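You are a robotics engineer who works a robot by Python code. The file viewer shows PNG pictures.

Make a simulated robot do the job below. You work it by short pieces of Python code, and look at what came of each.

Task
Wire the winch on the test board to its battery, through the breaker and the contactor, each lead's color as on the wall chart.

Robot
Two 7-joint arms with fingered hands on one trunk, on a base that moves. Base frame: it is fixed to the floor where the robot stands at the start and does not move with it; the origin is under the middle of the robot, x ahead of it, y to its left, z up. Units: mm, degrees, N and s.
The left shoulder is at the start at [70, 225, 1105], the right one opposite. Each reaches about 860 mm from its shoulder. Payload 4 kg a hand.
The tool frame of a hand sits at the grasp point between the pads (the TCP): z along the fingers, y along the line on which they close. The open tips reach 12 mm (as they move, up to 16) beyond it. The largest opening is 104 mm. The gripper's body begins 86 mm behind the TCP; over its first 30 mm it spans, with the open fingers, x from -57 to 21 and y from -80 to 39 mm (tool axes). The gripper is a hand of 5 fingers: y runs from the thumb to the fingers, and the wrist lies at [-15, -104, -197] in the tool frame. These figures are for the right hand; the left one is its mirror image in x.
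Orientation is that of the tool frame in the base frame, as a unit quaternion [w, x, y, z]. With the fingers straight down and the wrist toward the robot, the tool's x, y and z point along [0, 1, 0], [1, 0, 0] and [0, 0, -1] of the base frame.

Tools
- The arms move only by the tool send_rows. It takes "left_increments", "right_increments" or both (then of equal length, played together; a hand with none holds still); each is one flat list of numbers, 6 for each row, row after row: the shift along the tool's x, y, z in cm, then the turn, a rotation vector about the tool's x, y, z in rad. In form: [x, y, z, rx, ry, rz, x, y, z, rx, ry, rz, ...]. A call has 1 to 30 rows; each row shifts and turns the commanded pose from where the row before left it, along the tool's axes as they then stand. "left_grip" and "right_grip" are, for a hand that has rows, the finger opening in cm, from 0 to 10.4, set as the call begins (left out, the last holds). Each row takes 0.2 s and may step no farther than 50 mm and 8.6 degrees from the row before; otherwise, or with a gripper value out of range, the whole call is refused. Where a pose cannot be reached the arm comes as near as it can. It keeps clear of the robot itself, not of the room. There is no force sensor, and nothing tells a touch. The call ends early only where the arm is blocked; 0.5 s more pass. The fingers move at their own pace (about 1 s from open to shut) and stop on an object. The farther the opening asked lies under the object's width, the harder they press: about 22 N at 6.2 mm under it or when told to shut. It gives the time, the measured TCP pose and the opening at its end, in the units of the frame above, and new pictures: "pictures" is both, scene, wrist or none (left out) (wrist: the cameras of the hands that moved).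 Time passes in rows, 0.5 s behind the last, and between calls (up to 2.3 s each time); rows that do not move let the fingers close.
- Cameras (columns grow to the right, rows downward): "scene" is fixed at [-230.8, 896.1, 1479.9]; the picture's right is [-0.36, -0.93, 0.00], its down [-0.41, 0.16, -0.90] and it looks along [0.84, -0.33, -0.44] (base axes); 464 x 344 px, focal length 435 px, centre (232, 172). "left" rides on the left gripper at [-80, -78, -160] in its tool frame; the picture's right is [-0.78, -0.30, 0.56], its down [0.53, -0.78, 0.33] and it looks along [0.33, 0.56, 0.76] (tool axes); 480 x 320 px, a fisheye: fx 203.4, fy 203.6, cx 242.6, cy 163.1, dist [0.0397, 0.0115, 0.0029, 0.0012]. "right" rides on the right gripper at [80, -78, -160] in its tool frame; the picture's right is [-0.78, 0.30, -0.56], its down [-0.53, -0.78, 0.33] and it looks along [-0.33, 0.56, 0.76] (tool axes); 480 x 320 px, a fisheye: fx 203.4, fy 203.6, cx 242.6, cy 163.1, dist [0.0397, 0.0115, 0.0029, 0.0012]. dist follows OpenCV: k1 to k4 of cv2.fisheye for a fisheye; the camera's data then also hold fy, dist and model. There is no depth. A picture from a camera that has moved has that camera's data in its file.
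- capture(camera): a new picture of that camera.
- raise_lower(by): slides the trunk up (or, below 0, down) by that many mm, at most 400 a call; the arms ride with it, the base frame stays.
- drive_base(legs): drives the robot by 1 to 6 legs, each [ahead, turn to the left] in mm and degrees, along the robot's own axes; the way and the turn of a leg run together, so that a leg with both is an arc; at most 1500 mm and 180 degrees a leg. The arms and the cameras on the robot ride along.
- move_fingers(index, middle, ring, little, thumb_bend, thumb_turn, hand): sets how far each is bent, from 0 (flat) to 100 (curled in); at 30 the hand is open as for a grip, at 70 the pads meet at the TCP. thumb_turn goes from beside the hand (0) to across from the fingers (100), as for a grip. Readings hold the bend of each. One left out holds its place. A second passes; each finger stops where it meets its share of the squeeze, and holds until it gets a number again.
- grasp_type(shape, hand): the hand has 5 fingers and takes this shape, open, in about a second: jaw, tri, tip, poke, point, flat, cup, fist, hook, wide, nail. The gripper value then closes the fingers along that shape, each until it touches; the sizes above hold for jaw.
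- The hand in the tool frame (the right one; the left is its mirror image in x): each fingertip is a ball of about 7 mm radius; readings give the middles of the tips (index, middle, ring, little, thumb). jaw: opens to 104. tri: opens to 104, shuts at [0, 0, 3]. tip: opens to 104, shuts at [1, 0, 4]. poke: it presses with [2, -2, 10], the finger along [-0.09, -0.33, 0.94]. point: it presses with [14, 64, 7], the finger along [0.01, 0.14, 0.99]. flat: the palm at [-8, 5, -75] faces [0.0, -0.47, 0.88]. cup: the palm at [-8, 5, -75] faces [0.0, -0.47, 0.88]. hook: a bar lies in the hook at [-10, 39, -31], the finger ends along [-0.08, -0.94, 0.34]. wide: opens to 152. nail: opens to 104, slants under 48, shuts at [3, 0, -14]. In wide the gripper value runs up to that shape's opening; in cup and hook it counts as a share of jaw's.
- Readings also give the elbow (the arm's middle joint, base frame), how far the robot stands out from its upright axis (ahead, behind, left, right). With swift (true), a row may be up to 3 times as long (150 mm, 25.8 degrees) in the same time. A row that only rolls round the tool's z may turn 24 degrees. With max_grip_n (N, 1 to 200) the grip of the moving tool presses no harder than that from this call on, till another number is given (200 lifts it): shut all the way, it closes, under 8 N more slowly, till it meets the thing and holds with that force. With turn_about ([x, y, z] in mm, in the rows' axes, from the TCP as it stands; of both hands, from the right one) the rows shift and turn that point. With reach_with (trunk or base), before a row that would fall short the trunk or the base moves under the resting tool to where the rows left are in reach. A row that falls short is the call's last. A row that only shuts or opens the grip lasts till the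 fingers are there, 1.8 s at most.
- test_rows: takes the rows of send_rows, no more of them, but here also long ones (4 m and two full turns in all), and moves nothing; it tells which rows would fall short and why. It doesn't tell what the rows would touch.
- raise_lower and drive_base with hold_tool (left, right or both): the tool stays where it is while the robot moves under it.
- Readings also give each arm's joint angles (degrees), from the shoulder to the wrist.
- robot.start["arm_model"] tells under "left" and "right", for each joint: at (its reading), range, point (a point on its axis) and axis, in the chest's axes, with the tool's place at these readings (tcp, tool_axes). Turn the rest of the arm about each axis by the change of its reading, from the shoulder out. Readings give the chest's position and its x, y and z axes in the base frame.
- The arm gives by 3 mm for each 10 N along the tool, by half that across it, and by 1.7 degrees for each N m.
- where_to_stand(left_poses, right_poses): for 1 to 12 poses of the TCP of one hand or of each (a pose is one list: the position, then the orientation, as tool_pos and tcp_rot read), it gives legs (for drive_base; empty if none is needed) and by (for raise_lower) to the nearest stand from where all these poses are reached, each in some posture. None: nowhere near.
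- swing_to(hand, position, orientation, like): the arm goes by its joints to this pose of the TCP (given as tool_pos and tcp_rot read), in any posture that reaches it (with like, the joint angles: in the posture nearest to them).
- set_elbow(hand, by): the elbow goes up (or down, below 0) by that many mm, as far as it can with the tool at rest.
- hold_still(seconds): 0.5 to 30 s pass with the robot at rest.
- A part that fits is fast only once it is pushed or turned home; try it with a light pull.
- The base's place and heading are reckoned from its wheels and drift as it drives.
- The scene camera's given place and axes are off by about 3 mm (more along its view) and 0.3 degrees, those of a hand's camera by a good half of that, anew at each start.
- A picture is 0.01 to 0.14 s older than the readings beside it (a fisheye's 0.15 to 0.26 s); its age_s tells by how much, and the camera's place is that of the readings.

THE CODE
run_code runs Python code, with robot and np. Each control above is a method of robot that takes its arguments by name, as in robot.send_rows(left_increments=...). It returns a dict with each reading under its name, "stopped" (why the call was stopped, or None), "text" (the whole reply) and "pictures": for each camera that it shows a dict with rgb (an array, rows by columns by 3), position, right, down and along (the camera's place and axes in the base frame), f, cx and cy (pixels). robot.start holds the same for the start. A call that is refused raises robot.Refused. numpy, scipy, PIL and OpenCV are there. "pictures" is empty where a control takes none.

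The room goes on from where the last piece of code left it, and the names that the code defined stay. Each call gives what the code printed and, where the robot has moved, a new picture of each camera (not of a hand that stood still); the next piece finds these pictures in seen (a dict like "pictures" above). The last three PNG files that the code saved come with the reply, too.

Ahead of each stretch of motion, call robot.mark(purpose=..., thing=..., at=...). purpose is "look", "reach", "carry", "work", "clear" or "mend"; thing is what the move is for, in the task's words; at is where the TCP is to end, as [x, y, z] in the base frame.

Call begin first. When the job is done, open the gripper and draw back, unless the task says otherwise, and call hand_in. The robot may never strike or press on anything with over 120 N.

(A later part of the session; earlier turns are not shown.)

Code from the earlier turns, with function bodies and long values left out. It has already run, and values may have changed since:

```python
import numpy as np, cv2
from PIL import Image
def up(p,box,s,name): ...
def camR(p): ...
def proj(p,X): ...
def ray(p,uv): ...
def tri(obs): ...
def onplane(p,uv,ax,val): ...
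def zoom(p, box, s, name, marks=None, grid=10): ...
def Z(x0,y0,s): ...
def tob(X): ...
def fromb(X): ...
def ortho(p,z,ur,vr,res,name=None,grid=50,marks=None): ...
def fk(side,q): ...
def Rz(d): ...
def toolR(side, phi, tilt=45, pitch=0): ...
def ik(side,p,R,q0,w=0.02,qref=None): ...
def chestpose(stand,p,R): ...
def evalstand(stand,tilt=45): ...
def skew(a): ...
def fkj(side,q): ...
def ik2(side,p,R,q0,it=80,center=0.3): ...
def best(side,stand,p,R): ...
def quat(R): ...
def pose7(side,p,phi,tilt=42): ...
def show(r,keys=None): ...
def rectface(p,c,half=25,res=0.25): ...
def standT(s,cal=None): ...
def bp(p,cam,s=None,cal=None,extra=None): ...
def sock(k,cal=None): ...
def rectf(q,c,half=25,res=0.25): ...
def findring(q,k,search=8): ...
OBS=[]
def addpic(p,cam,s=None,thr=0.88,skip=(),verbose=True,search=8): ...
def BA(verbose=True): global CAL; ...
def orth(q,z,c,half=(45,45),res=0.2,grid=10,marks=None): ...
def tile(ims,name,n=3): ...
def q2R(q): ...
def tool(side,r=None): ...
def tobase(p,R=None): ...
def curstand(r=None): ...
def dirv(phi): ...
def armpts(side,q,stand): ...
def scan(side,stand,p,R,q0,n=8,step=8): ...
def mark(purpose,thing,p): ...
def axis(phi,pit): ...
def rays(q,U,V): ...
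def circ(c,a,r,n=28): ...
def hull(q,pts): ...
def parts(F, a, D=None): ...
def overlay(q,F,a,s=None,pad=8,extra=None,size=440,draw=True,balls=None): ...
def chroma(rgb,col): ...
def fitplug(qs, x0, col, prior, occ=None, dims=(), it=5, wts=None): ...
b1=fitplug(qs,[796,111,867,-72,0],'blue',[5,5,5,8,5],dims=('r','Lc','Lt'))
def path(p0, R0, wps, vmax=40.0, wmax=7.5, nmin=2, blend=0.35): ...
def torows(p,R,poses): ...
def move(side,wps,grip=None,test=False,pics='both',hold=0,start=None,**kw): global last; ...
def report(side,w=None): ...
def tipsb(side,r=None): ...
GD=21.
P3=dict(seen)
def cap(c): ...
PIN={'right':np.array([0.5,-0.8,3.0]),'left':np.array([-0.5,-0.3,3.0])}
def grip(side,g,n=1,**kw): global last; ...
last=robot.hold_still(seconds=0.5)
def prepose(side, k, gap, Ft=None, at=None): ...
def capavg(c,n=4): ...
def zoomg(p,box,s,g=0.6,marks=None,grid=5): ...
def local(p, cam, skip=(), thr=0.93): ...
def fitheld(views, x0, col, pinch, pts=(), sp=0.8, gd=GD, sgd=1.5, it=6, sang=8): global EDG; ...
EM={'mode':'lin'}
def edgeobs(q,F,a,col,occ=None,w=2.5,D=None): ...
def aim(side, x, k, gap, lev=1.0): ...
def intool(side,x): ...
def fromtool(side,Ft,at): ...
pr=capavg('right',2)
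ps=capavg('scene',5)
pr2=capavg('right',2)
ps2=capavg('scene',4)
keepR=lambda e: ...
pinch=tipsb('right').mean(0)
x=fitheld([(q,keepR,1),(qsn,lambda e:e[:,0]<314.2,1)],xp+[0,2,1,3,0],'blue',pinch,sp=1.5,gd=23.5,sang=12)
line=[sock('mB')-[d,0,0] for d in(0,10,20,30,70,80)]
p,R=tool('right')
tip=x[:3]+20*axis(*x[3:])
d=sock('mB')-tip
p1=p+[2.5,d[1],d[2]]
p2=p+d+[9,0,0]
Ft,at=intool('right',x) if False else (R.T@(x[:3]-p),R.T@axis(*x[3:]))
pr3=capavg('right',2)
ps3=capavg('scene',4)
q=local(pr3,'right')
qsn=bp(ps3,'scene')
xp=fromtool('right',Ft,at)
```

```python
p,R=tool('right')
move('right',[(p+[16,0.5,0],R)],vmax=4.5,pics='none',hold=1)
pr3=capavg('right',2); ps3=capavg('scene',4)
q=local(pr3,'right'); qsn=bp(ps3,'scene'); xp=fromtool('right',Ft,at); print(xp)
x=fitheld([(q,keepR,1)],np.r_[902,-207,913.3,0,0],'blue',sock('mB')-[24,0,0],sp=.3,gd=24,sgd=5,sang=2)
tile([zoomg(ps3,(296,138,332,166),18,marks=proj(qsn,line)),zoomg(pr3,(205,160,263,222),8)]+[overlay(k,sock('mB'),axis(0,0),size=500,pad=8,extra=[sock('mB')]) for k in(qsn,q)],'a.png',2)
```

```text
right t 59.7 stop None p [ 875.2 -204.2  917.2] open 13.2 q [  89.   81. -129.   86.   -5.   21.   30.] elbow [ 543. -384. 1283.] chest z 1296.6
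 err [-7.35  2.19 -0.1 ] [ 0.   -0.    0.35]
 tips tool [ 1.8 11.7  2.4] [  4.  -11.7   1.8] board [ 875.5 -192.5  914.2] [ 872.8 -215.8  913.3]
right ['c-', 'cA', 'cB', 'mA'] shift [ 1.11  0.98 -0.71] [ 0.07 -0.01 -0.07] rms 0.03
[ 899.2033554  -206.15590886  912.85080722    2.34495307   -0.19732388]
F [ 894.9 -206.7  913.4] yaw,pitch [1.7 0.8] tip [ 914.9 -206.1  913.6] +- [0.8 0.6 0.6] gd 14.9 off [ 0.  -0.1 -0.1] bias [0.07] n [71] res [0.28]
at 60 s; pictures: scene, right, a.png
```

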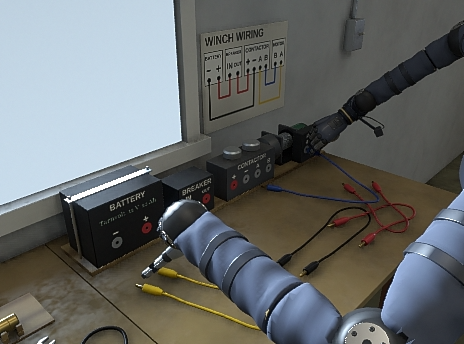

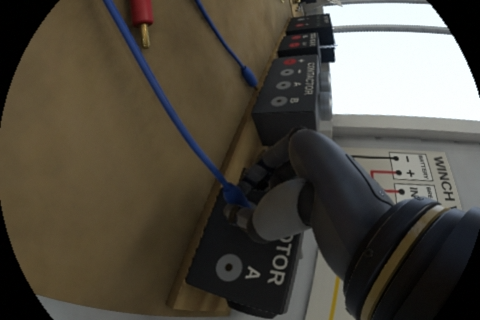

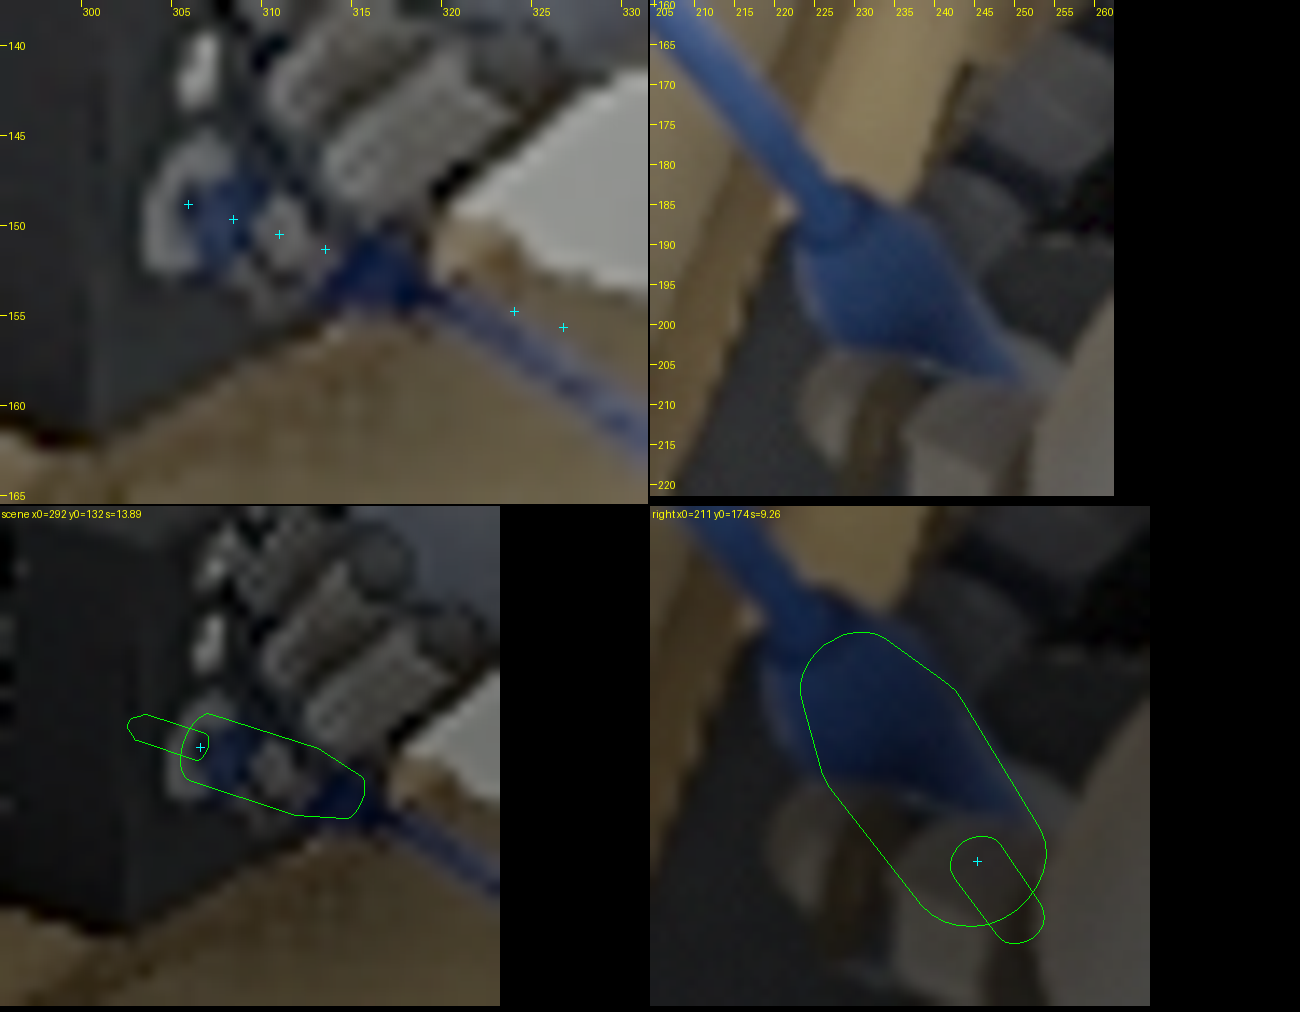

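```python
def nudge(side,d,n=2,hold=1,rot=None,**kw):
    global last
    p,R=tool(side); rows=list(R.T@np.array(d,float)/10/n)+([0,0,0] if rot is None else list(R.T@np.radians(rot)/n))
    last=robot.send_rows(**{side+'_increments':[float(x) for x in rows]*n+[0.]*6*hold},**kw); report(side)
def look(side,k,col,keep,size=400):
    pr3=capavg(side,2); ps3=capavg('scene',4); q=local(pr3,side); qsn=bp(ps3,'scene'); s=sock(k)
    x=fitheld([(q,keep,1)],np.r_[s-[4,0,0],0,0],col,s-[24,0,0],sp=.5,gd=22,sgd=8,sang=3)
    tile([overlay(kk,s,axis(0,0),size=size,pad=8,extra=[s],draw=d) for d in(True,False) for kk in(qsn,q)],'a.png',2)
    return x
nudge('right',[0,0,-2])
x=look('right','mB','blue',keepR)
```

```text
right t 63.1 stop None p [ 875.8 -203.9  916.9] open 13.8 q [  89.   81. -129.   86.   -5.   21.   30.] elbow [ 547. -381. 1282.] chest z 1296.6
 tips tool [ 1.5 11.8  2.7] [  3.  -13.1   3.3] board [ 876.4 -192.1  913.9] [ 875.1 -216.9  912.4]
right ['c-', 'cA', 'cB', 'mA'] shift [ 1.29  1.09 -0.73] [ 0.07 -0.   -0.05] rms 0.03
F [ 895.  -206.8  913.2] yaw,pitch [2.1 0.3] tip [ 915.  -206.   913.3] +- [1.  0.7 0.6] gd 15.0 off [ 0.  -0.3 -0.2] bias [0.12] n [71] res [0.37]
at 64 s; pictures: scene, a.png
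```

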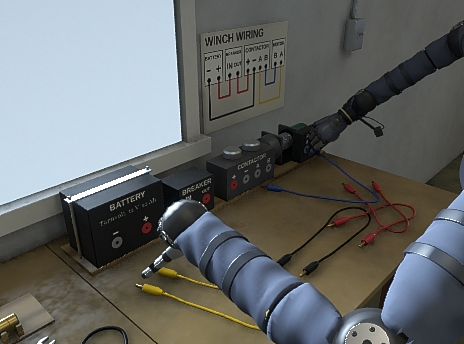

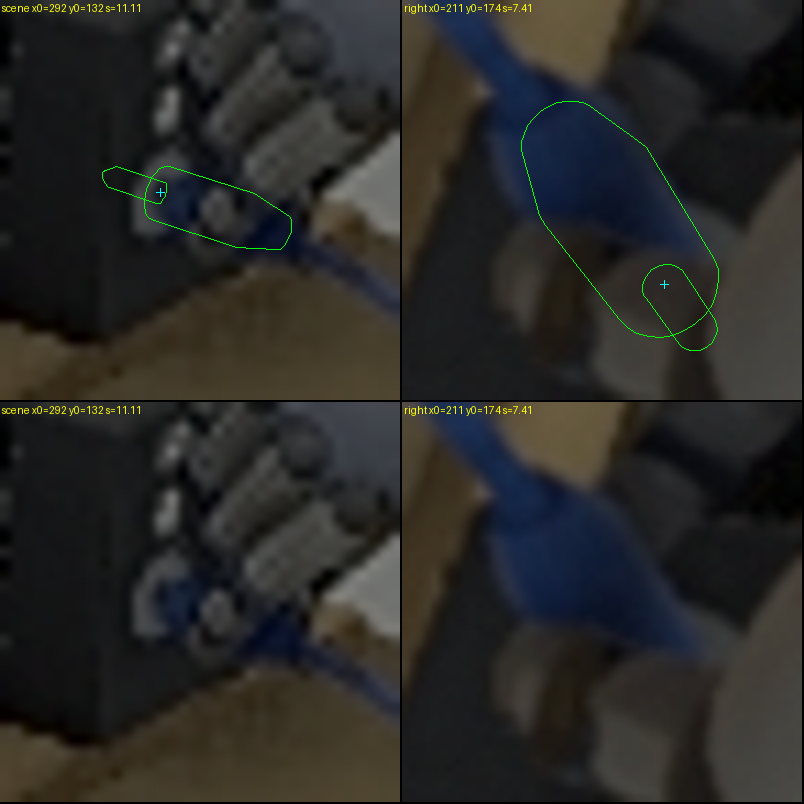

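```python
pa=OBS[8][2]; pr4=capavg('right',3); ps4=capavg('scene',8)
tile([zoomg(pa,(40,0,110,70),9,g=0.7,grid=10),zoomg(pr,(20,0,90,70),9,g=0.7,grid=10),zoomg(pr4,(215,175,275,235),10,g=0.5),zoomg(ps4,(298,136,328,166),20,g=0.5)],'a.png',2)
```

```text
at 67 s; pictures: a.png
```

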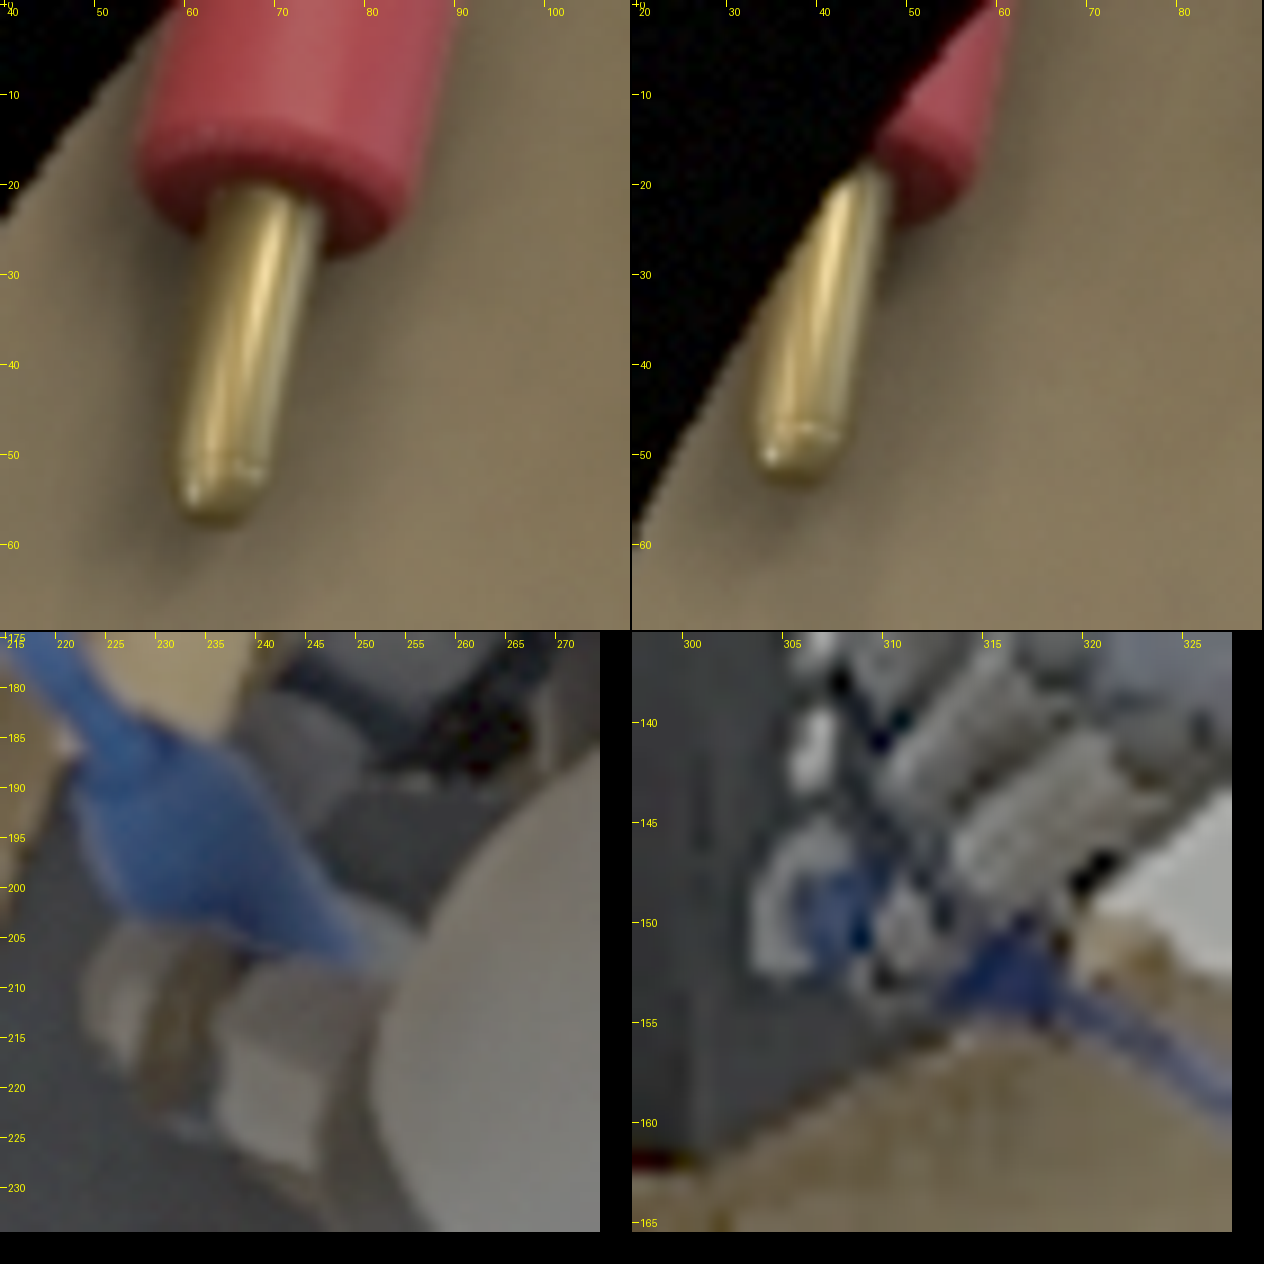

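```python
nudge('right',[0,1.8,-1.8])
x=look('right','mB','blue',keepR)
```

```text
right t 69.7 stop None p [ 875.8 -204.6  917. ] open 13.5 q [  88.   81. -129.   86.   -4.   21.   29.] elbow [ 549. -383. 1281.] chest z 1296.6
 tips tool [ 1.1 10.1  2.9] [  2.1 -13.4   2.6] board [ 876.9 -194.5  914.1] [ 875.3 -218.   913.6]
right ['c-', 'cA', 'cB', 'mA'] shift [ 0.34  1.7  -0.58] [-0.03  0.   -0.02] rms 0.02
F [ 895.9 -207.3  913.6] yaw,pitch [0.7 2.1] tip [ 915.9 -207.1  914.3] +- [1.1 0.8 0.7] gd 15.9 off [ 0.  -0.5 -0.3] bias [0.09] n [69] res [0.34]
at 70 s; pictures: scene, a.png
```

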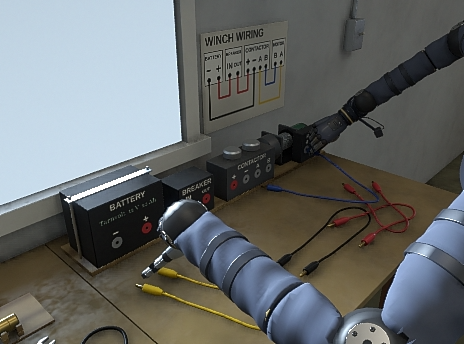

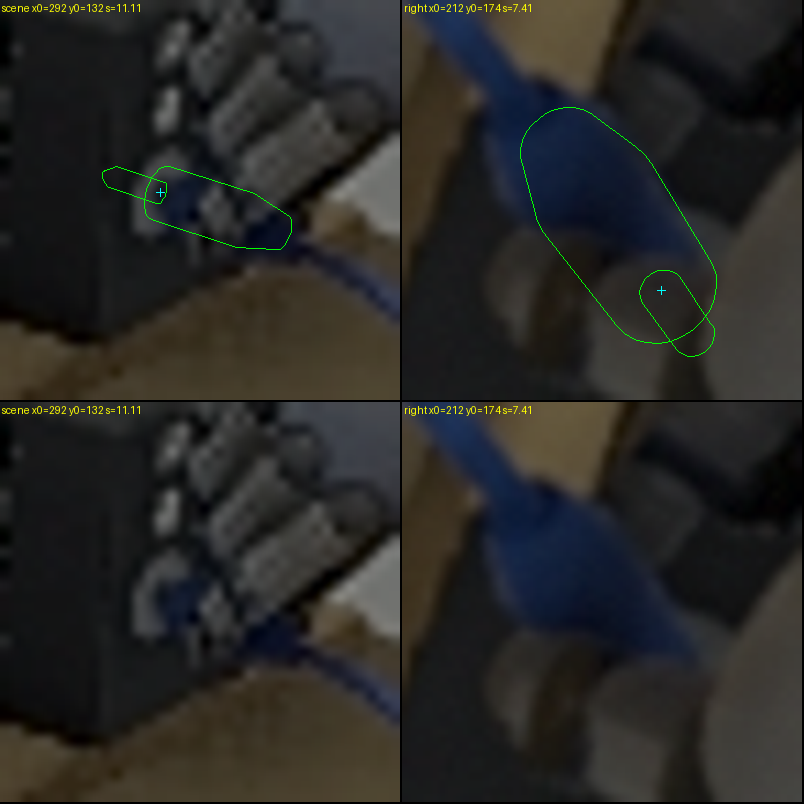

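```python
ps4=capavg('scene',8); pr4=capavg('right',3); qsn=bp(ps4,'scene'); p,R=tool('right'); ft=np.array(last['right_fingertips']); print(ft, p+ft@R.T, last['right_bend'])
print(last['text'])
tile([zoomg(ps4,(285,105,355,170),10,g=0.55,marks=proj(qsn,p+ft@R.T)),zoomg(P3['scene'],(285,105,355,170),10,g=0.55),zoomg(pr4,(170,100,345,320),3,g=0.55,grid=20)],'a.png',2)
```

```text
[[  1.1  10.1   2.9]
 [ -8.3  -2.  -58.4]
 [-26.   -3.9 -66.6]
 [-37.4  -4.6 -70.8]
 [  2.1 -13.4   2.6]] [[ 876.86733431 -194.54778299  914.05965768]
 [ 847.90013164 -206.21672031  968.98867616]
 [ 857.27162415 -208.42562637  986.06016884]
 [ 863.9596347  -209.33597847  996.18596629]
 [ 875.31691891 -218.01525385  913.59703075]] [69.0, 100.0, 100.0, 100.0, 65.0, 100.0]
t: 69.7
left_tool_pos: [453.0, 771.8, 967.8]
left_tcp_rot: [-0.13, 0.868, 0.36, 0.316]
left_opening: 97.4
left_shape: tip
left_bend: [31.0, 93.0, 95.0, 96.0, 30.0, 97.0]
left_fingertips: [[0.5, 58.0, 2.3], [9.3, -2.7, -46.3], [24.8, -7.2, -54.3], [35.6, -9.0, -60.8], [0.1, -60.1, 1.5]]
left_joint angles: [36.4, 47.4, -41.4, 90.7, 81.3, -46.1, -85.6]
left_elbow: [11.0, 655.0, 1120.0]
right_tool_pos: [885.0, 182.6, 917.0]
right_tcp_rot: [0.304, -0.194, 0.93, 0.066]
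right_opening: 13.5
right_shape: tip
right_bend: [69.0, 100.0, 100.0, 100.0, 65.0, 100.0]
right_fingertips: [[1.1, 10.1, 2.9], [-8.3, -2.0, -58.4], [-26.0, -3.9, -66.6], [-37.4, -4.6, -70.8], [2.1, -13.4, 2.6]]
right_joint angles: [88.1, 81.0, -128.8, 85.6, -4.2, 20.9, 29.3]
right_elbow: [664.0, -117.6, 1281.4]
right joints allow a turn about the tool's z of: [10.0, -210.0]
trunk travel left (down, up): [-792.0, 148.0]
robot x, y, heading: [174.6, 176.7, 45.0]
stands out: [635.0, 270.0, 540.0, 612.0]
chest position: [173.4, 174.0, 1296.6]
chest axes: [[0.7086, 0.7056, 0.0034], [-0.7056, 0.7086, -0.0012], [-0.0033, -0.0016, 1.0]]
at 74 s; pictures: a.png
```

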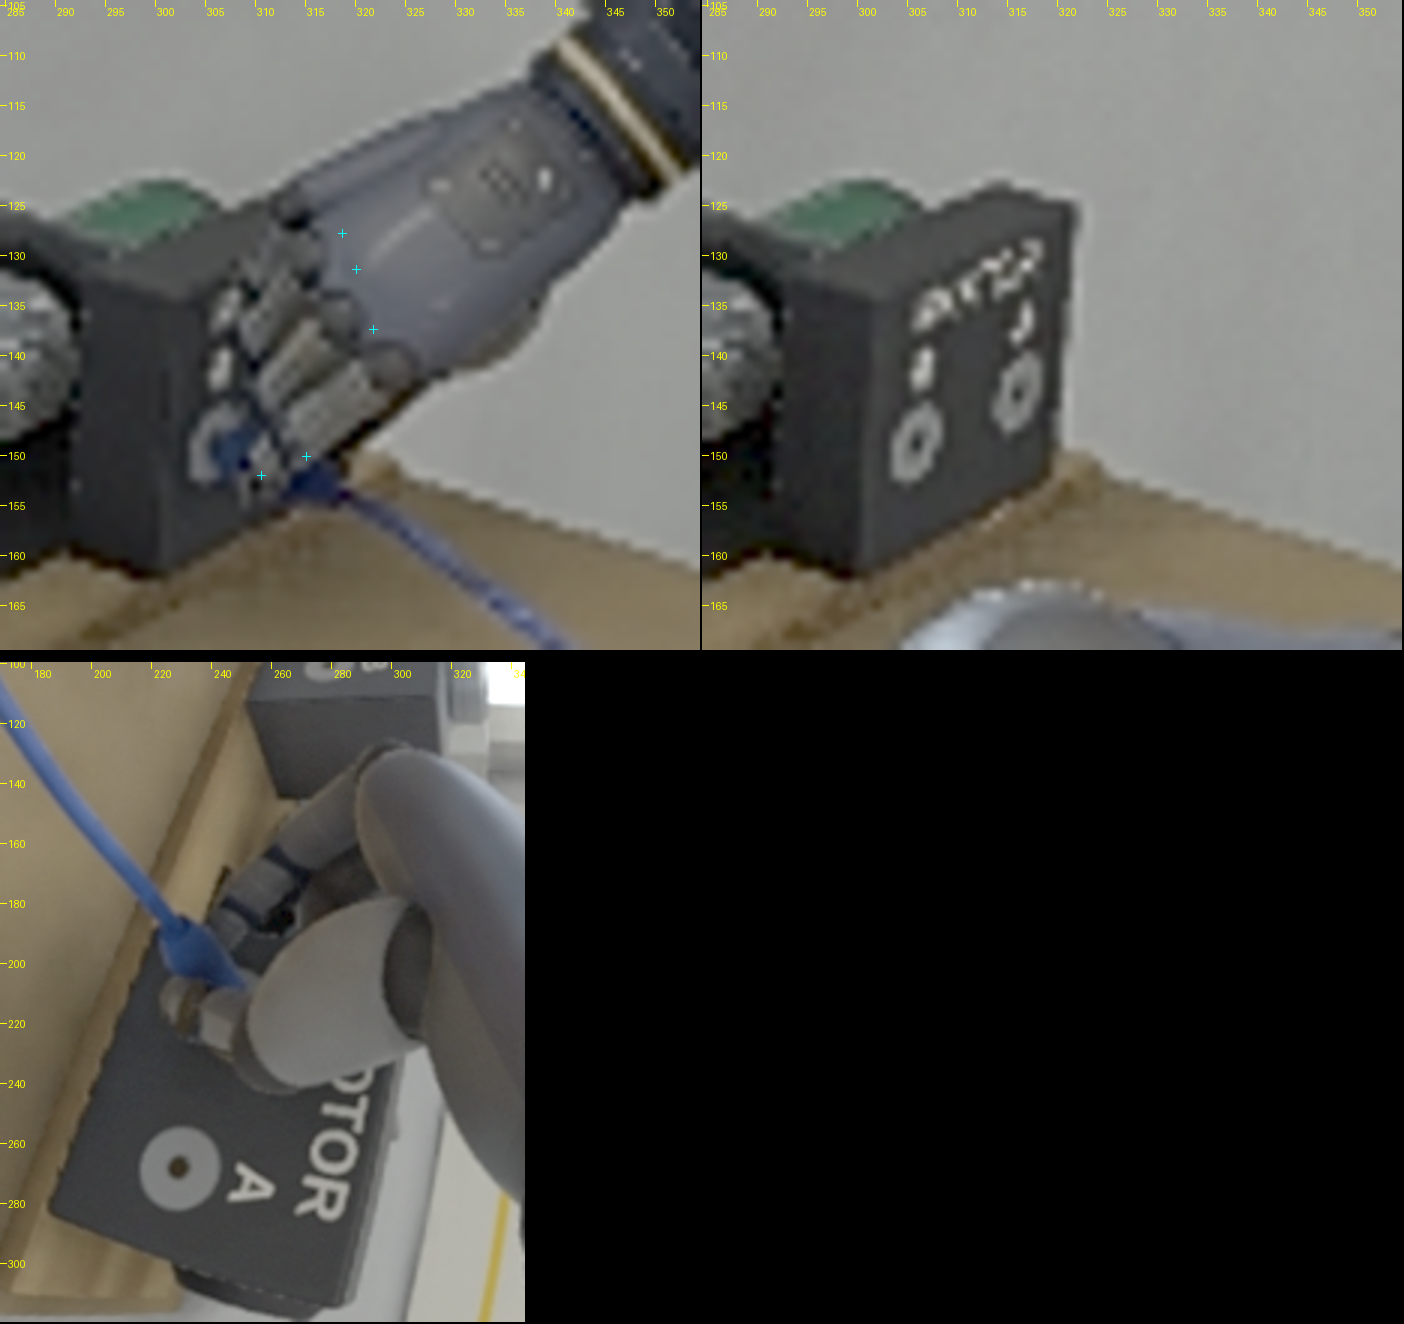

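```python
_rep=report
def report(side,w=None):
    _rep(side,w); print(' chest',np.round(curstand(),2),last['chest axes'][2])
nudge('right',[7,0,-2.5],n=3)
x=look('right','mB','blue',keepR)
```

```text
right t 76.5 stop None p [ 876.7 -203.6  917.1] open 13.6 q [  87.   80. -128.   84.   -3.   21.   29.] elbow [ 551. -380. 1282.] chest z 1297.3
 tips tool [ 1.4 10.1  2.7] [  3.2 -14.    3.4] board [ 877.4 -193.5  914.1] [ 875.8 -217.6  912.4]
 chest [ 225.35   87.84   19.82 1297.3 ] [-0.0055, -0.0024, 1.0]
right ['c-', 'cA', 'cB', 'mA'] shift [ 0.65  0.46 -0.05] [-0.01 -0.01  0.01] rms 0.03
F [ 894.4 -206.9  913.1] yaw,pitch [2.7 1. ] tip [ 914.4 -206.   913.4] +- [1.3 0.7 0.7] gd 14.4 off [ 0.  -0.6 -0.5] bias [-0.01] n [69] res [0.36]
at 77 s; pictures: scene, a.png
```

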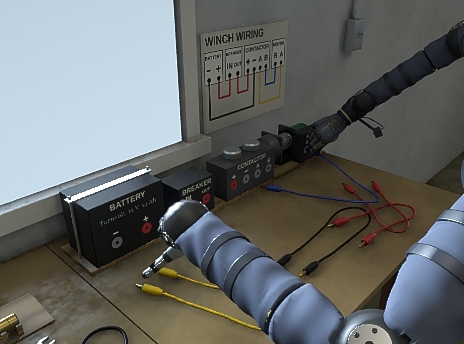

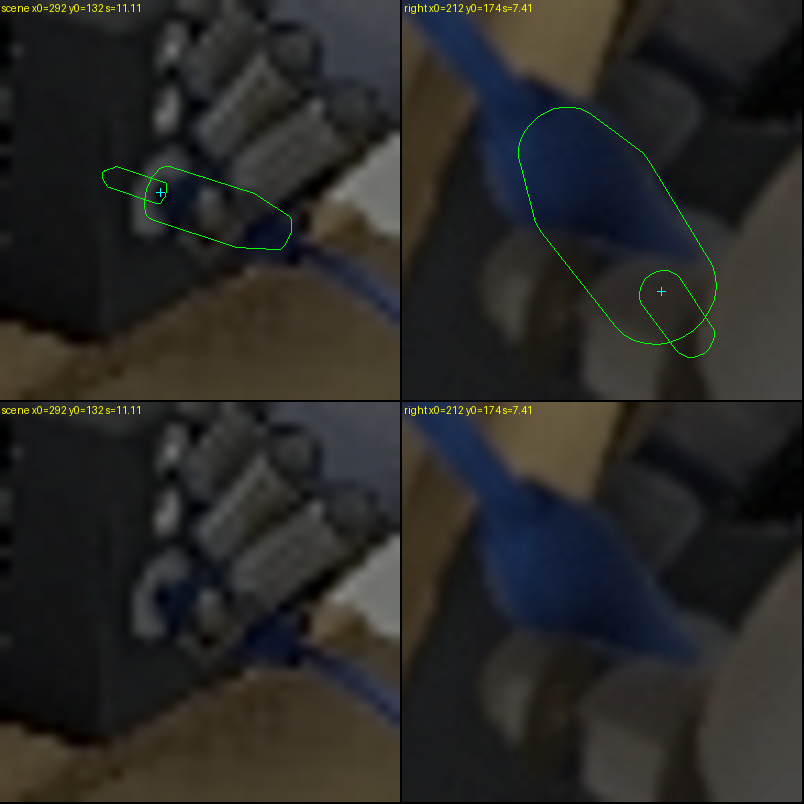

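```python
p,R=tool('right'); c=np.array([p[0],*sock('mB')[1:]]); ta=[float(x) for x in R.T@(c-p)]
def rr(deg): return [0.,0,0]+[float(x) for x in R.T@np.radians([deg,0,0])]
rows=rr(3)*3+rr(-3)*3+[0.]*6
print(robot.test_rows(right_increments=rows)['text'])
last=robot.send_rows(right_increments=rows,turn_about=ta); report('right')
x=look('right','mB','blue',keepR)
```

```text
every row is in reach
right fingertips at the last pose, as now bent (base frame): [[897.0, 199.0, 909.0], [875.0, 178.0, 964.0], [884.0, 179.0, 979.0], [890.0, 181.0, 990.0], [905.0, 178.0, 907.0]]
right t 81.0 stop None p [ 878.6 -203.2  916.5] open 14.1 q [  86.   80. -126.   84.   -3.   22.   28.] elbow [ 551. -379. 1282.] chest z 1297.3
 tips tool [0.7 8.8 2.1] [  4.3 -14.5   3.1] board [ 879.5 -194.4  914.5] [ 876.7 -217.6  911.4]
 chest [ 226.02   88.08   19.85 1297.3 ] [-0.0051, -0.0021, 1.0]
right ['c-', 'cA', 'cB', 'mA'] shift [ 0.38  1.59 -0.7 ] [ 0.04  0.01 -0.05] rms 0.04
F [ 896.4 -207.2  913.5] yaw,pitch [1.2 2.7] tip [ 916.4 -206.8  914.5] +- [1.3 0.9 0.9] gd 16.4 off [ 0.  -0.6 -0.5] bias [-0.06] n [69] res [0.42]
at 82 s; pictures: scene, a.png
```

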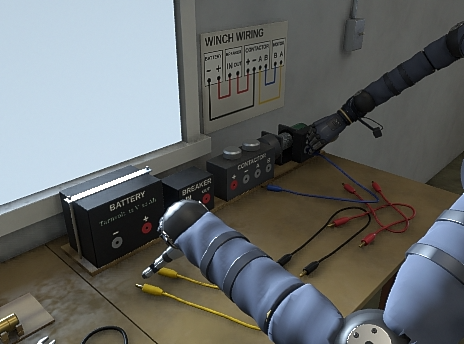

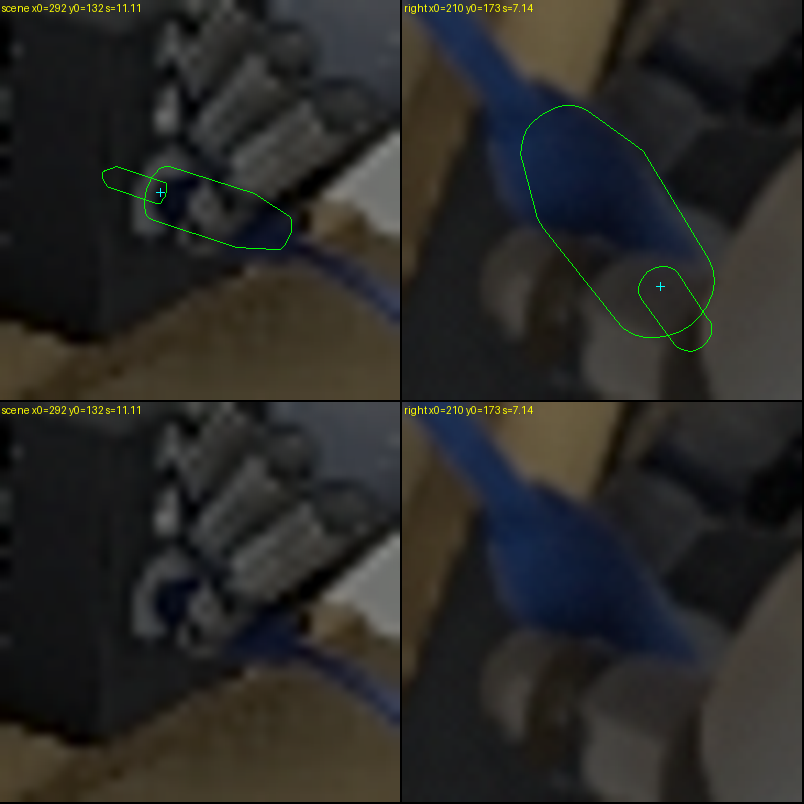

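```python
nudge('right',[-18,-1,6.3],n=4)
x=look('right','mB','blue',keepR)
```

```text
right t 85.3 stop None p [ 875.8 -205.2  918. ] open 13.6 q [  88.   82. -127.   87.   -7.   20.   31.] elbow [ 540. -386. 1281.] chest z 1297.0
 tips tool [ 2.6 12.3  2.5] [  1.4 -13.6   2.9] board [ 875.5 -192.9  914.4] [ 876.  -218.8  914.8]
 chest [ 232.57   89.1    19.9  1297.  ] [0.0004, 0.0004, 1.0]
right ['c-', 'cA', 'cB', 'mA'] shift [ 0.04  1.79 -0.36] [-0.08 -0.1  -0.14] rms 0.03
F [ 896.3 -206.1  913. ] yaw,pitch [ 3.7 -0.2] tip [ 916.2 -204.8  912.9] +- [1.  0.6 0.6] gd 16.3 off [ 0.  -0.2 -0.2] bias [-0.05] n [67] res [0.33]
at 86 s; pictures: scene, right, left, a.png
```

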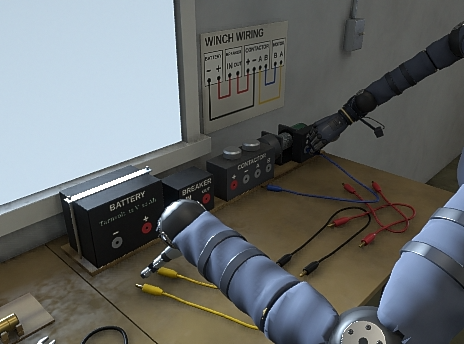

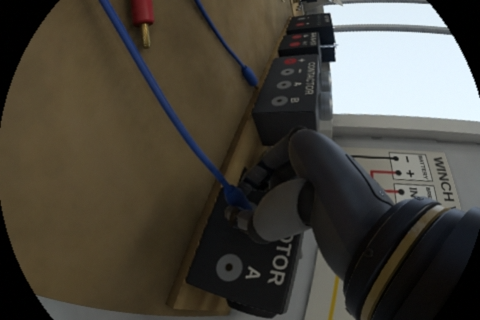

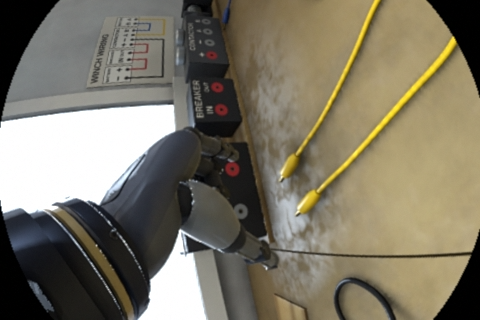

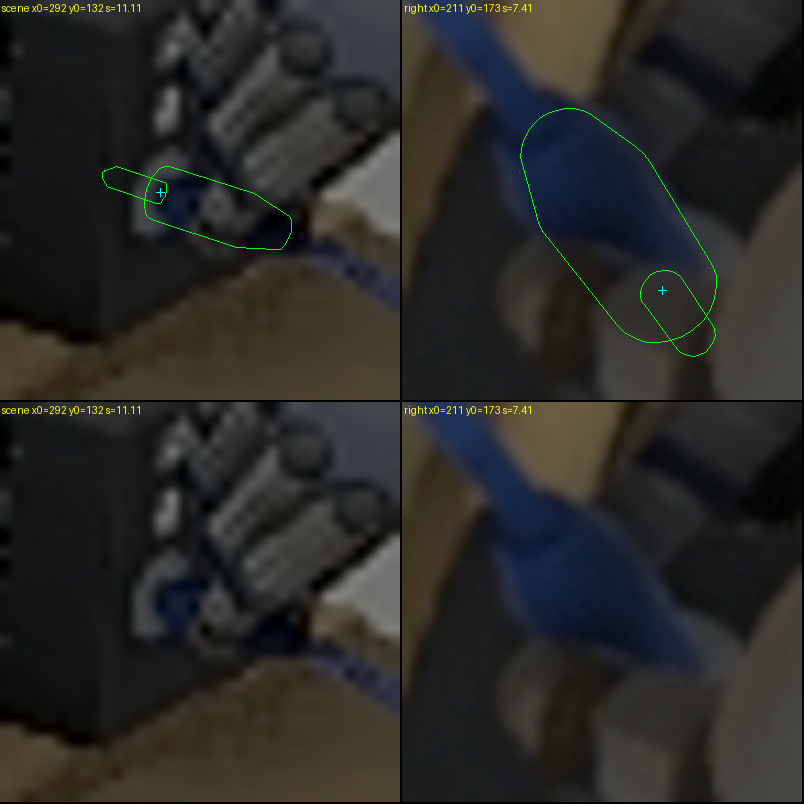

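```python
p,R=tool('right'); mark('clear','blue lead plug',p+[-12,0,30])
last=robot.send_rows(right_increments=[0.]*6*2,right_grip=4.0)
move('right',[(p+[-12,6,30],R)],vmax=14,pics='none',hold=1)
pr5=capavg('right',3); ps5=capavg('scene',6); q=local(pr5,'right',skip=('mB',)); qsn=bp(ps5,'scene'); s=sock('mB')
allk=lambda e:np.ones(len(e),bool)
x=fitheld([(q,allk,1),(qsn,allk,1)],np.r_[s-[6,0,0],0,0],'blue',s-[24,0,0],sp=3,gd=18,sgd=8,sang=5)
tile([overlay(kk,x[:3],axis(*x[3:]),size=600,pad=8,extra=[s],draw=d) for d in(True,False) for kk in(qsn,q)],'a.png',2)
```

```text
right t 89.4 stop None p [ 863.9 -200.8  949.1] open 41.1 q [  98.   88. -132.   94.  -27.   20.   50.] elbow [ 514. -401. 1288.] chest z 1296.7
 err [ 0.16 -1.57  1.1 ] [0. 0. 0.]
 tips tool [-0.3 27.6  4.6] [  0.3 -27.8   2.9] board [ 867.6 -173.2  945.6] [ 864.7 -228.6  946.6]
 chest [ 232.99   88.13   19.86 1296.7 ] [0.0, 0.0, 1.0]
right ['c-', 'cA', 'cB', 'mA'] shift [ 0.81  1.58 -0.49] [-0.    0.02  0.03] rms 0.03
F [ 898.  -206.6  912. ] yaw,pitch [ 1.1 -1.6] tip [ 917.9 -206.2  911.5] +- [0.4 0.3 0.4] gd 18.0 off [-0.  -0.  -0.7] bias [ 0.24 -0.01] n [98, 35] res [0.49, 0.35]
at 91 s; pictures: scene, right, a.png
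```

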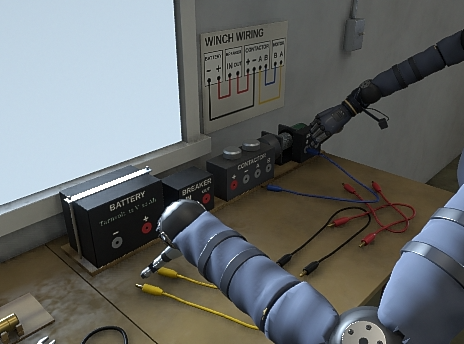

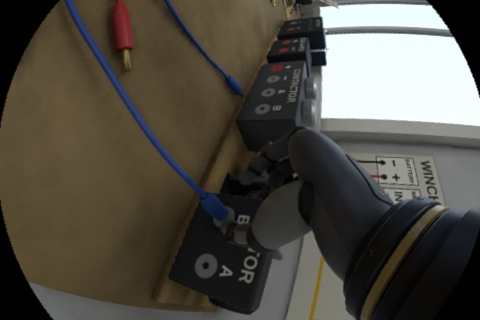

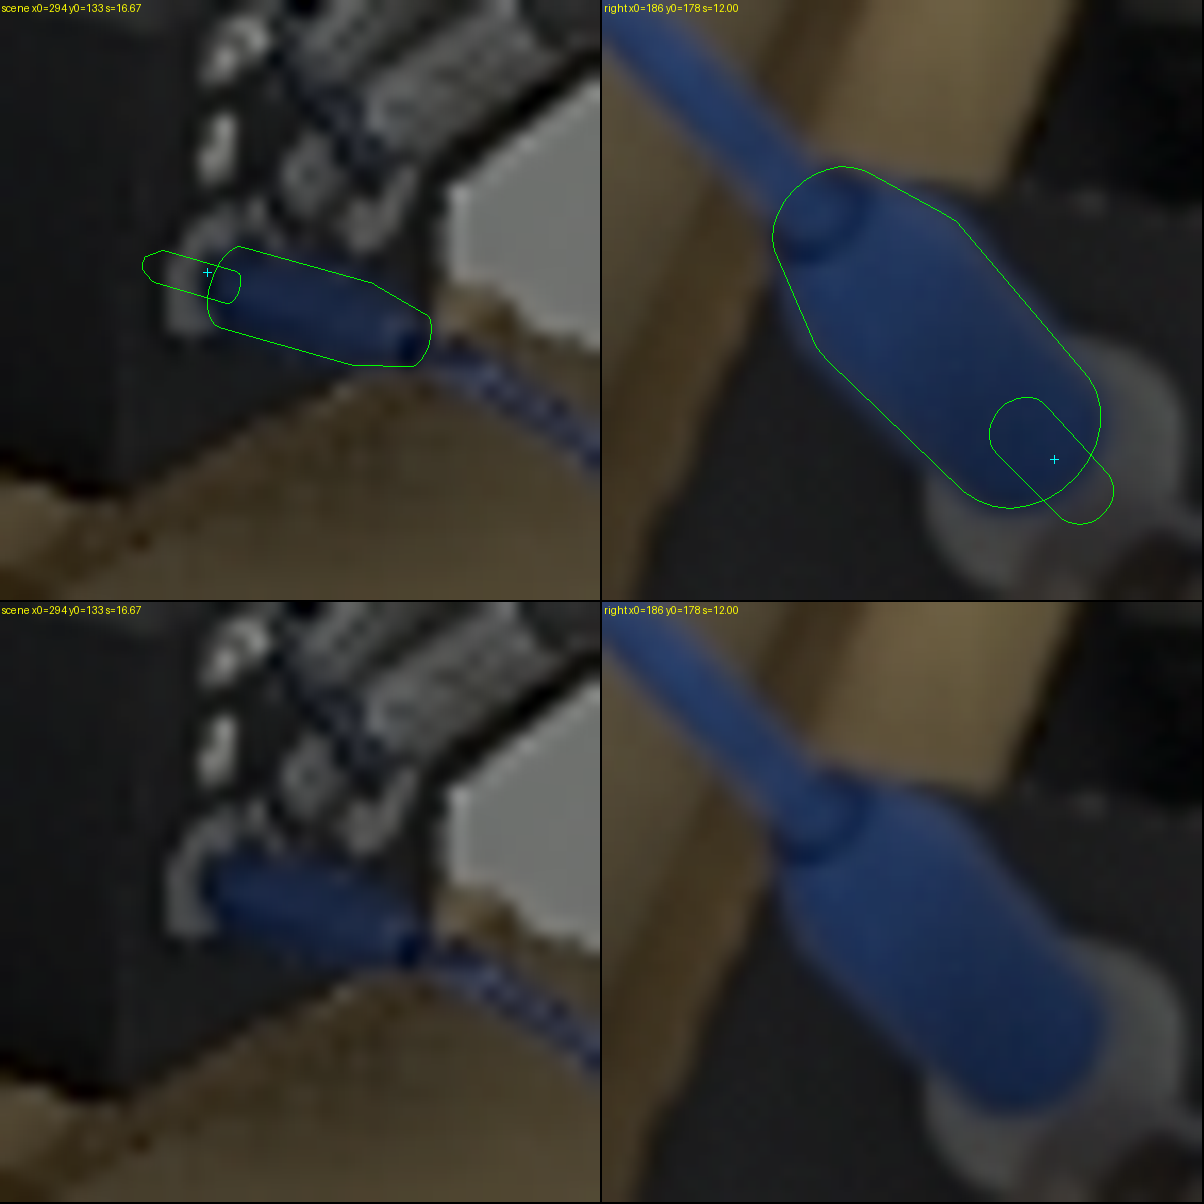

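```python
addpic(pr5,'right',thr=0.95,skip=('mB',)); BA()
qsn=bp(ps5,'scene'); q=local(pr5,'right',skip=('mB',))
b1=fitplug([qsn,q],np.r_[b1[:2],868,b1[3],0],'blue',[8,8,1,10,2])
def topview(qq,name='b.png',z=864): Image.fromarray(orth(qq,z,(690,130),(270,480),0.75,50)).save(name)
topview(qsn)
tile([overlay(kk,b1[:3],axis(*b1[3:]),size=400) for kk in(qsn,q)],'a.png',2)
```

```text
right c-(-0.4,0.3;0.98) cA(-0.2,0.2;0.99) cB(-0.7,0.2;0.99) mA(-1.6,0.0;0.99)
{'scene': [-0.55, 0.39, 2.45, 0.22, 0.01, -0.2], 'left': [0.41, -0.21, -0.54, 0.07, -0.19, 0.13], 'right': [-3.07, 2.12, -0.86, -0.04, 0.0, -0.2]}
{0: [-0.53, -0.76, -0.17], 1: [-2.65, -1.17, -0.46]}
[ 513.8  433.5  303.1  243.2  138.    88.    38.   -12.1 -207.  -267.8] 913.23
rms px [0.03, 0.04, 0.08, 0.06, 0.11, 0.11, 0.04, 0.08, 0.04, 0.01, 0.08]
right ['c-', 'cA', 'cB', 'mA'] shift [ 0.48  0.92 -0.32] [0.   0.02 0.02] rms 0.03
fit [794.45 111.58 868.81 -61.07   0.24  -0.    -0.25] n [8, 26] rms [0.54, 0.95]
at 91 s; pictures: b.png, a.png
```

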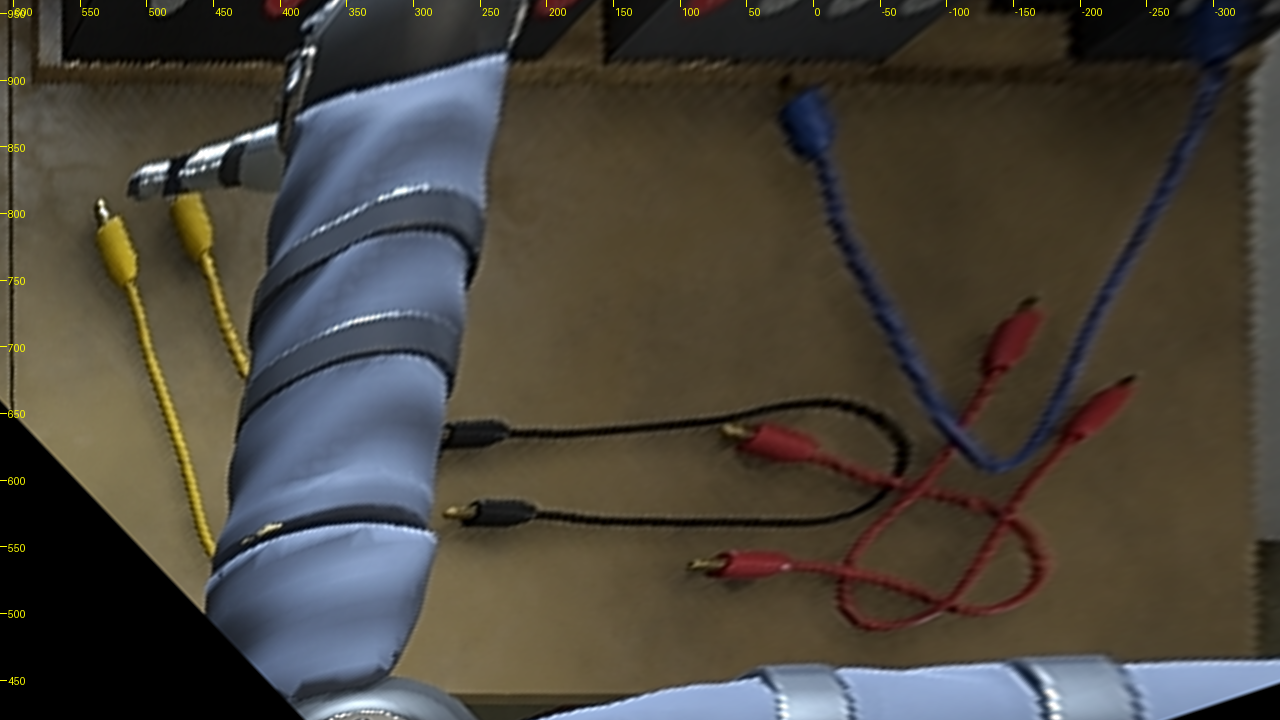

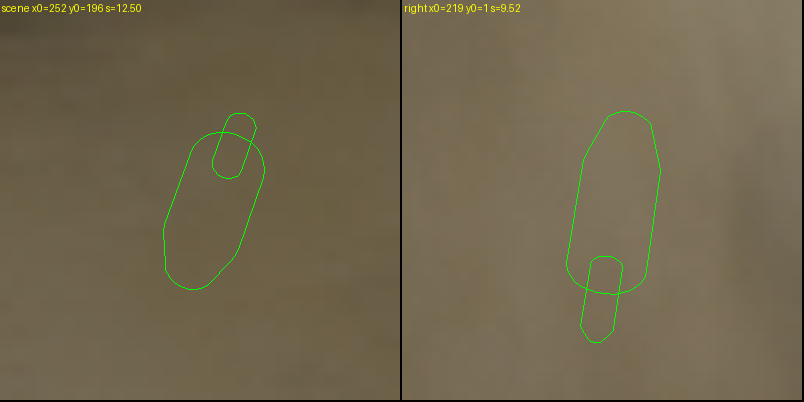

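```python
b1=fitplug([qsn,q],np.r_[878,13,867.5,18,0],'blue',[8,8,2,10,4],it=8)
tile([overlay(kk,b1[:3],axis(*b1[3:]),size=500) for kk in(qsn,q)],'a.png',2)
```

```text
fit [880.95  16.56 867.13  24.73  -0.81  -0.05  -0.09] n [42, 63] rms [0.04, 0.09]
at 91 s; pictures: a.png
```

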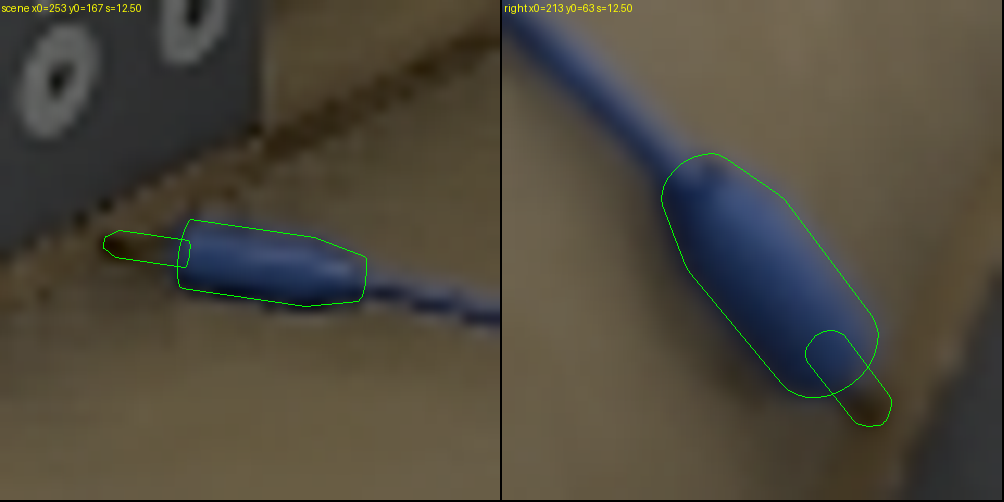

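```python
TILT=37; GZ=869.0
PIN['right']=np.array([0.5,-0.6,3.0])
def grasppose(side,x,gd=GD,tilt=None):
    R=toolR(side,x[3],tilt or TILT); G=x[:3]-gd*axis(x[3],0); G[2]=GZ; return G-R@PIN[side],R
pg,Rg=grasppose('right',b1)
w=[(np.array([850,-25,945.]),Rg),(pg+[0,0,24],Rg)]
move('right',w,test=True,vmax=35,blend=0.6)
mark('reach','blue lead plug',pg)
move('right',w,grip=3.4,vmax=35,blend=0.6,hold=1,pics='none')
def refit(side,x,col,skip=(),extra=(),sz=0.3):
    global pr,q
    pr=capavg(side,2); q=bp(pr,side)
    y=fitplug([q]+list(extra),np.r_[x[:2],867.2,x[3],0],col,[5,5,sz,5,1.0],it=7)
    tile([overlay(q,y[:3],axis(*y[3:]),size=600,pad=30,balls=tipsb(side))],'a.png',1); return y
b1n=refit('right',b1,'blue')
```

```text
9 rows; every row is in reach
right fingertips at the last pose, as now bent (base frame): [[761.0, 389.0, 892.0], [769.0, 351.0, 938.0], [776.0, 355.0, 955.0], [782.0, 358.0, 967.0], [803.0, 353.0, 893.0]]
right t 95.0 stop None p [860.   11.4 895.6] open 34.3 q [  78.   61. -117.   88.  -20.   20.   37.] elbow [ 632. -307. 1249.] chest z 1293.2
 err [-0.3   3.64 -0.1 ] [ 0.16 -0.39  0.08]
 tips tool [ 0.2 24.   3.6] [ -0.8 -25.4   2.7] board [851.8  34.  892.6] [872.8 -10.7 893.9]
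 chest [ 231.38   88.07   19.87 1293.2 ] [0.0001, 0.0, 1.0]
fit [882.66  16.89 867.24  25.35  -0.27   0.09] n [105] rms [0.14]
at 95 s; pictures: scene, right, a.png
```

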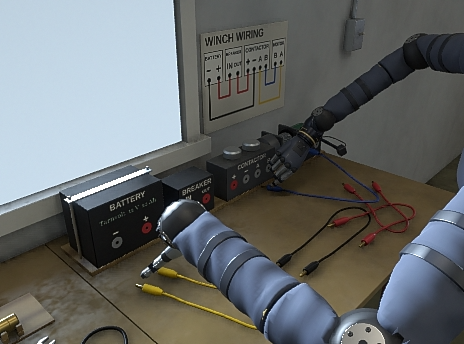

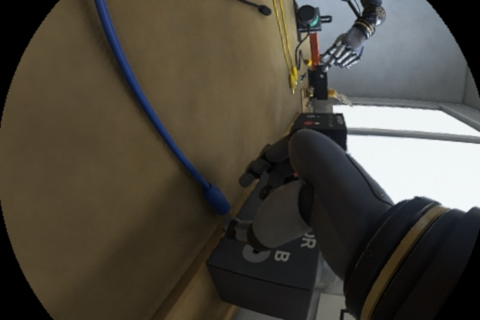

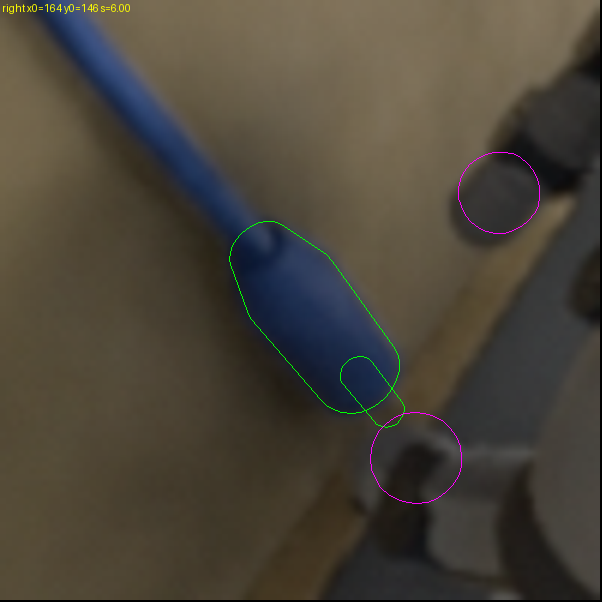

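```python
b1m=np.mean([b1,b1n],0)
pg,Rg=grasppose('right',b1m)
move('right',[(pg+[0,-0.5,6],Rg),(pg+[0,-0.5,0],Rg)],vmax=12,nmin=3,pics='none')
grip('right',0.0,n=4)
pr=capavg('right',2); q=bp(pr,'right')
tile([overlay(q,b1m[:3],axis(*b1m[3:]),size=600,pad=20,balls=tipsb('right'),draw=d) for d in(True,False)],'a.png',2)
```

```text
right t 98.3 stop None p [861.    5.9 872.7] open 34.3 q [  73.   59. -114.   83.  -18.   22.   33.] elbow [ 633. -297. 1232.] chest z 1293.2
 err [-0.21 -1.35  1.  ] [-0.16 -0.06  0.04]
 tips tool [ 0.2 24.   3.6] [ -0.8 -25.4   2.7] board [852.7  28.5 869.6] [873.9 -16.1 871.1]
 chest [ 231.25   88.03   19.87 1293.2 ] [0.0, -0.0001, 1.0]
right t 99.7 stop None p [861.5   7.5 872.5] open 9.4 q [  73.   59. -114.   84.  -18.   22.   33.] elbow [ 633. -297. 1232.] chest z 1293.2
 tips tool [ 0.3 12.2  4.2] [  0.2 -14.    3.1] board [858.4  19.5 868.9] [869.   -4.5 869.9]
 chest [ 231.15   88.29   19.88 1293.2 ] [-0.0001, 0.0001, 1.0]
at 100 s; pictures: scene, right, a.png
```

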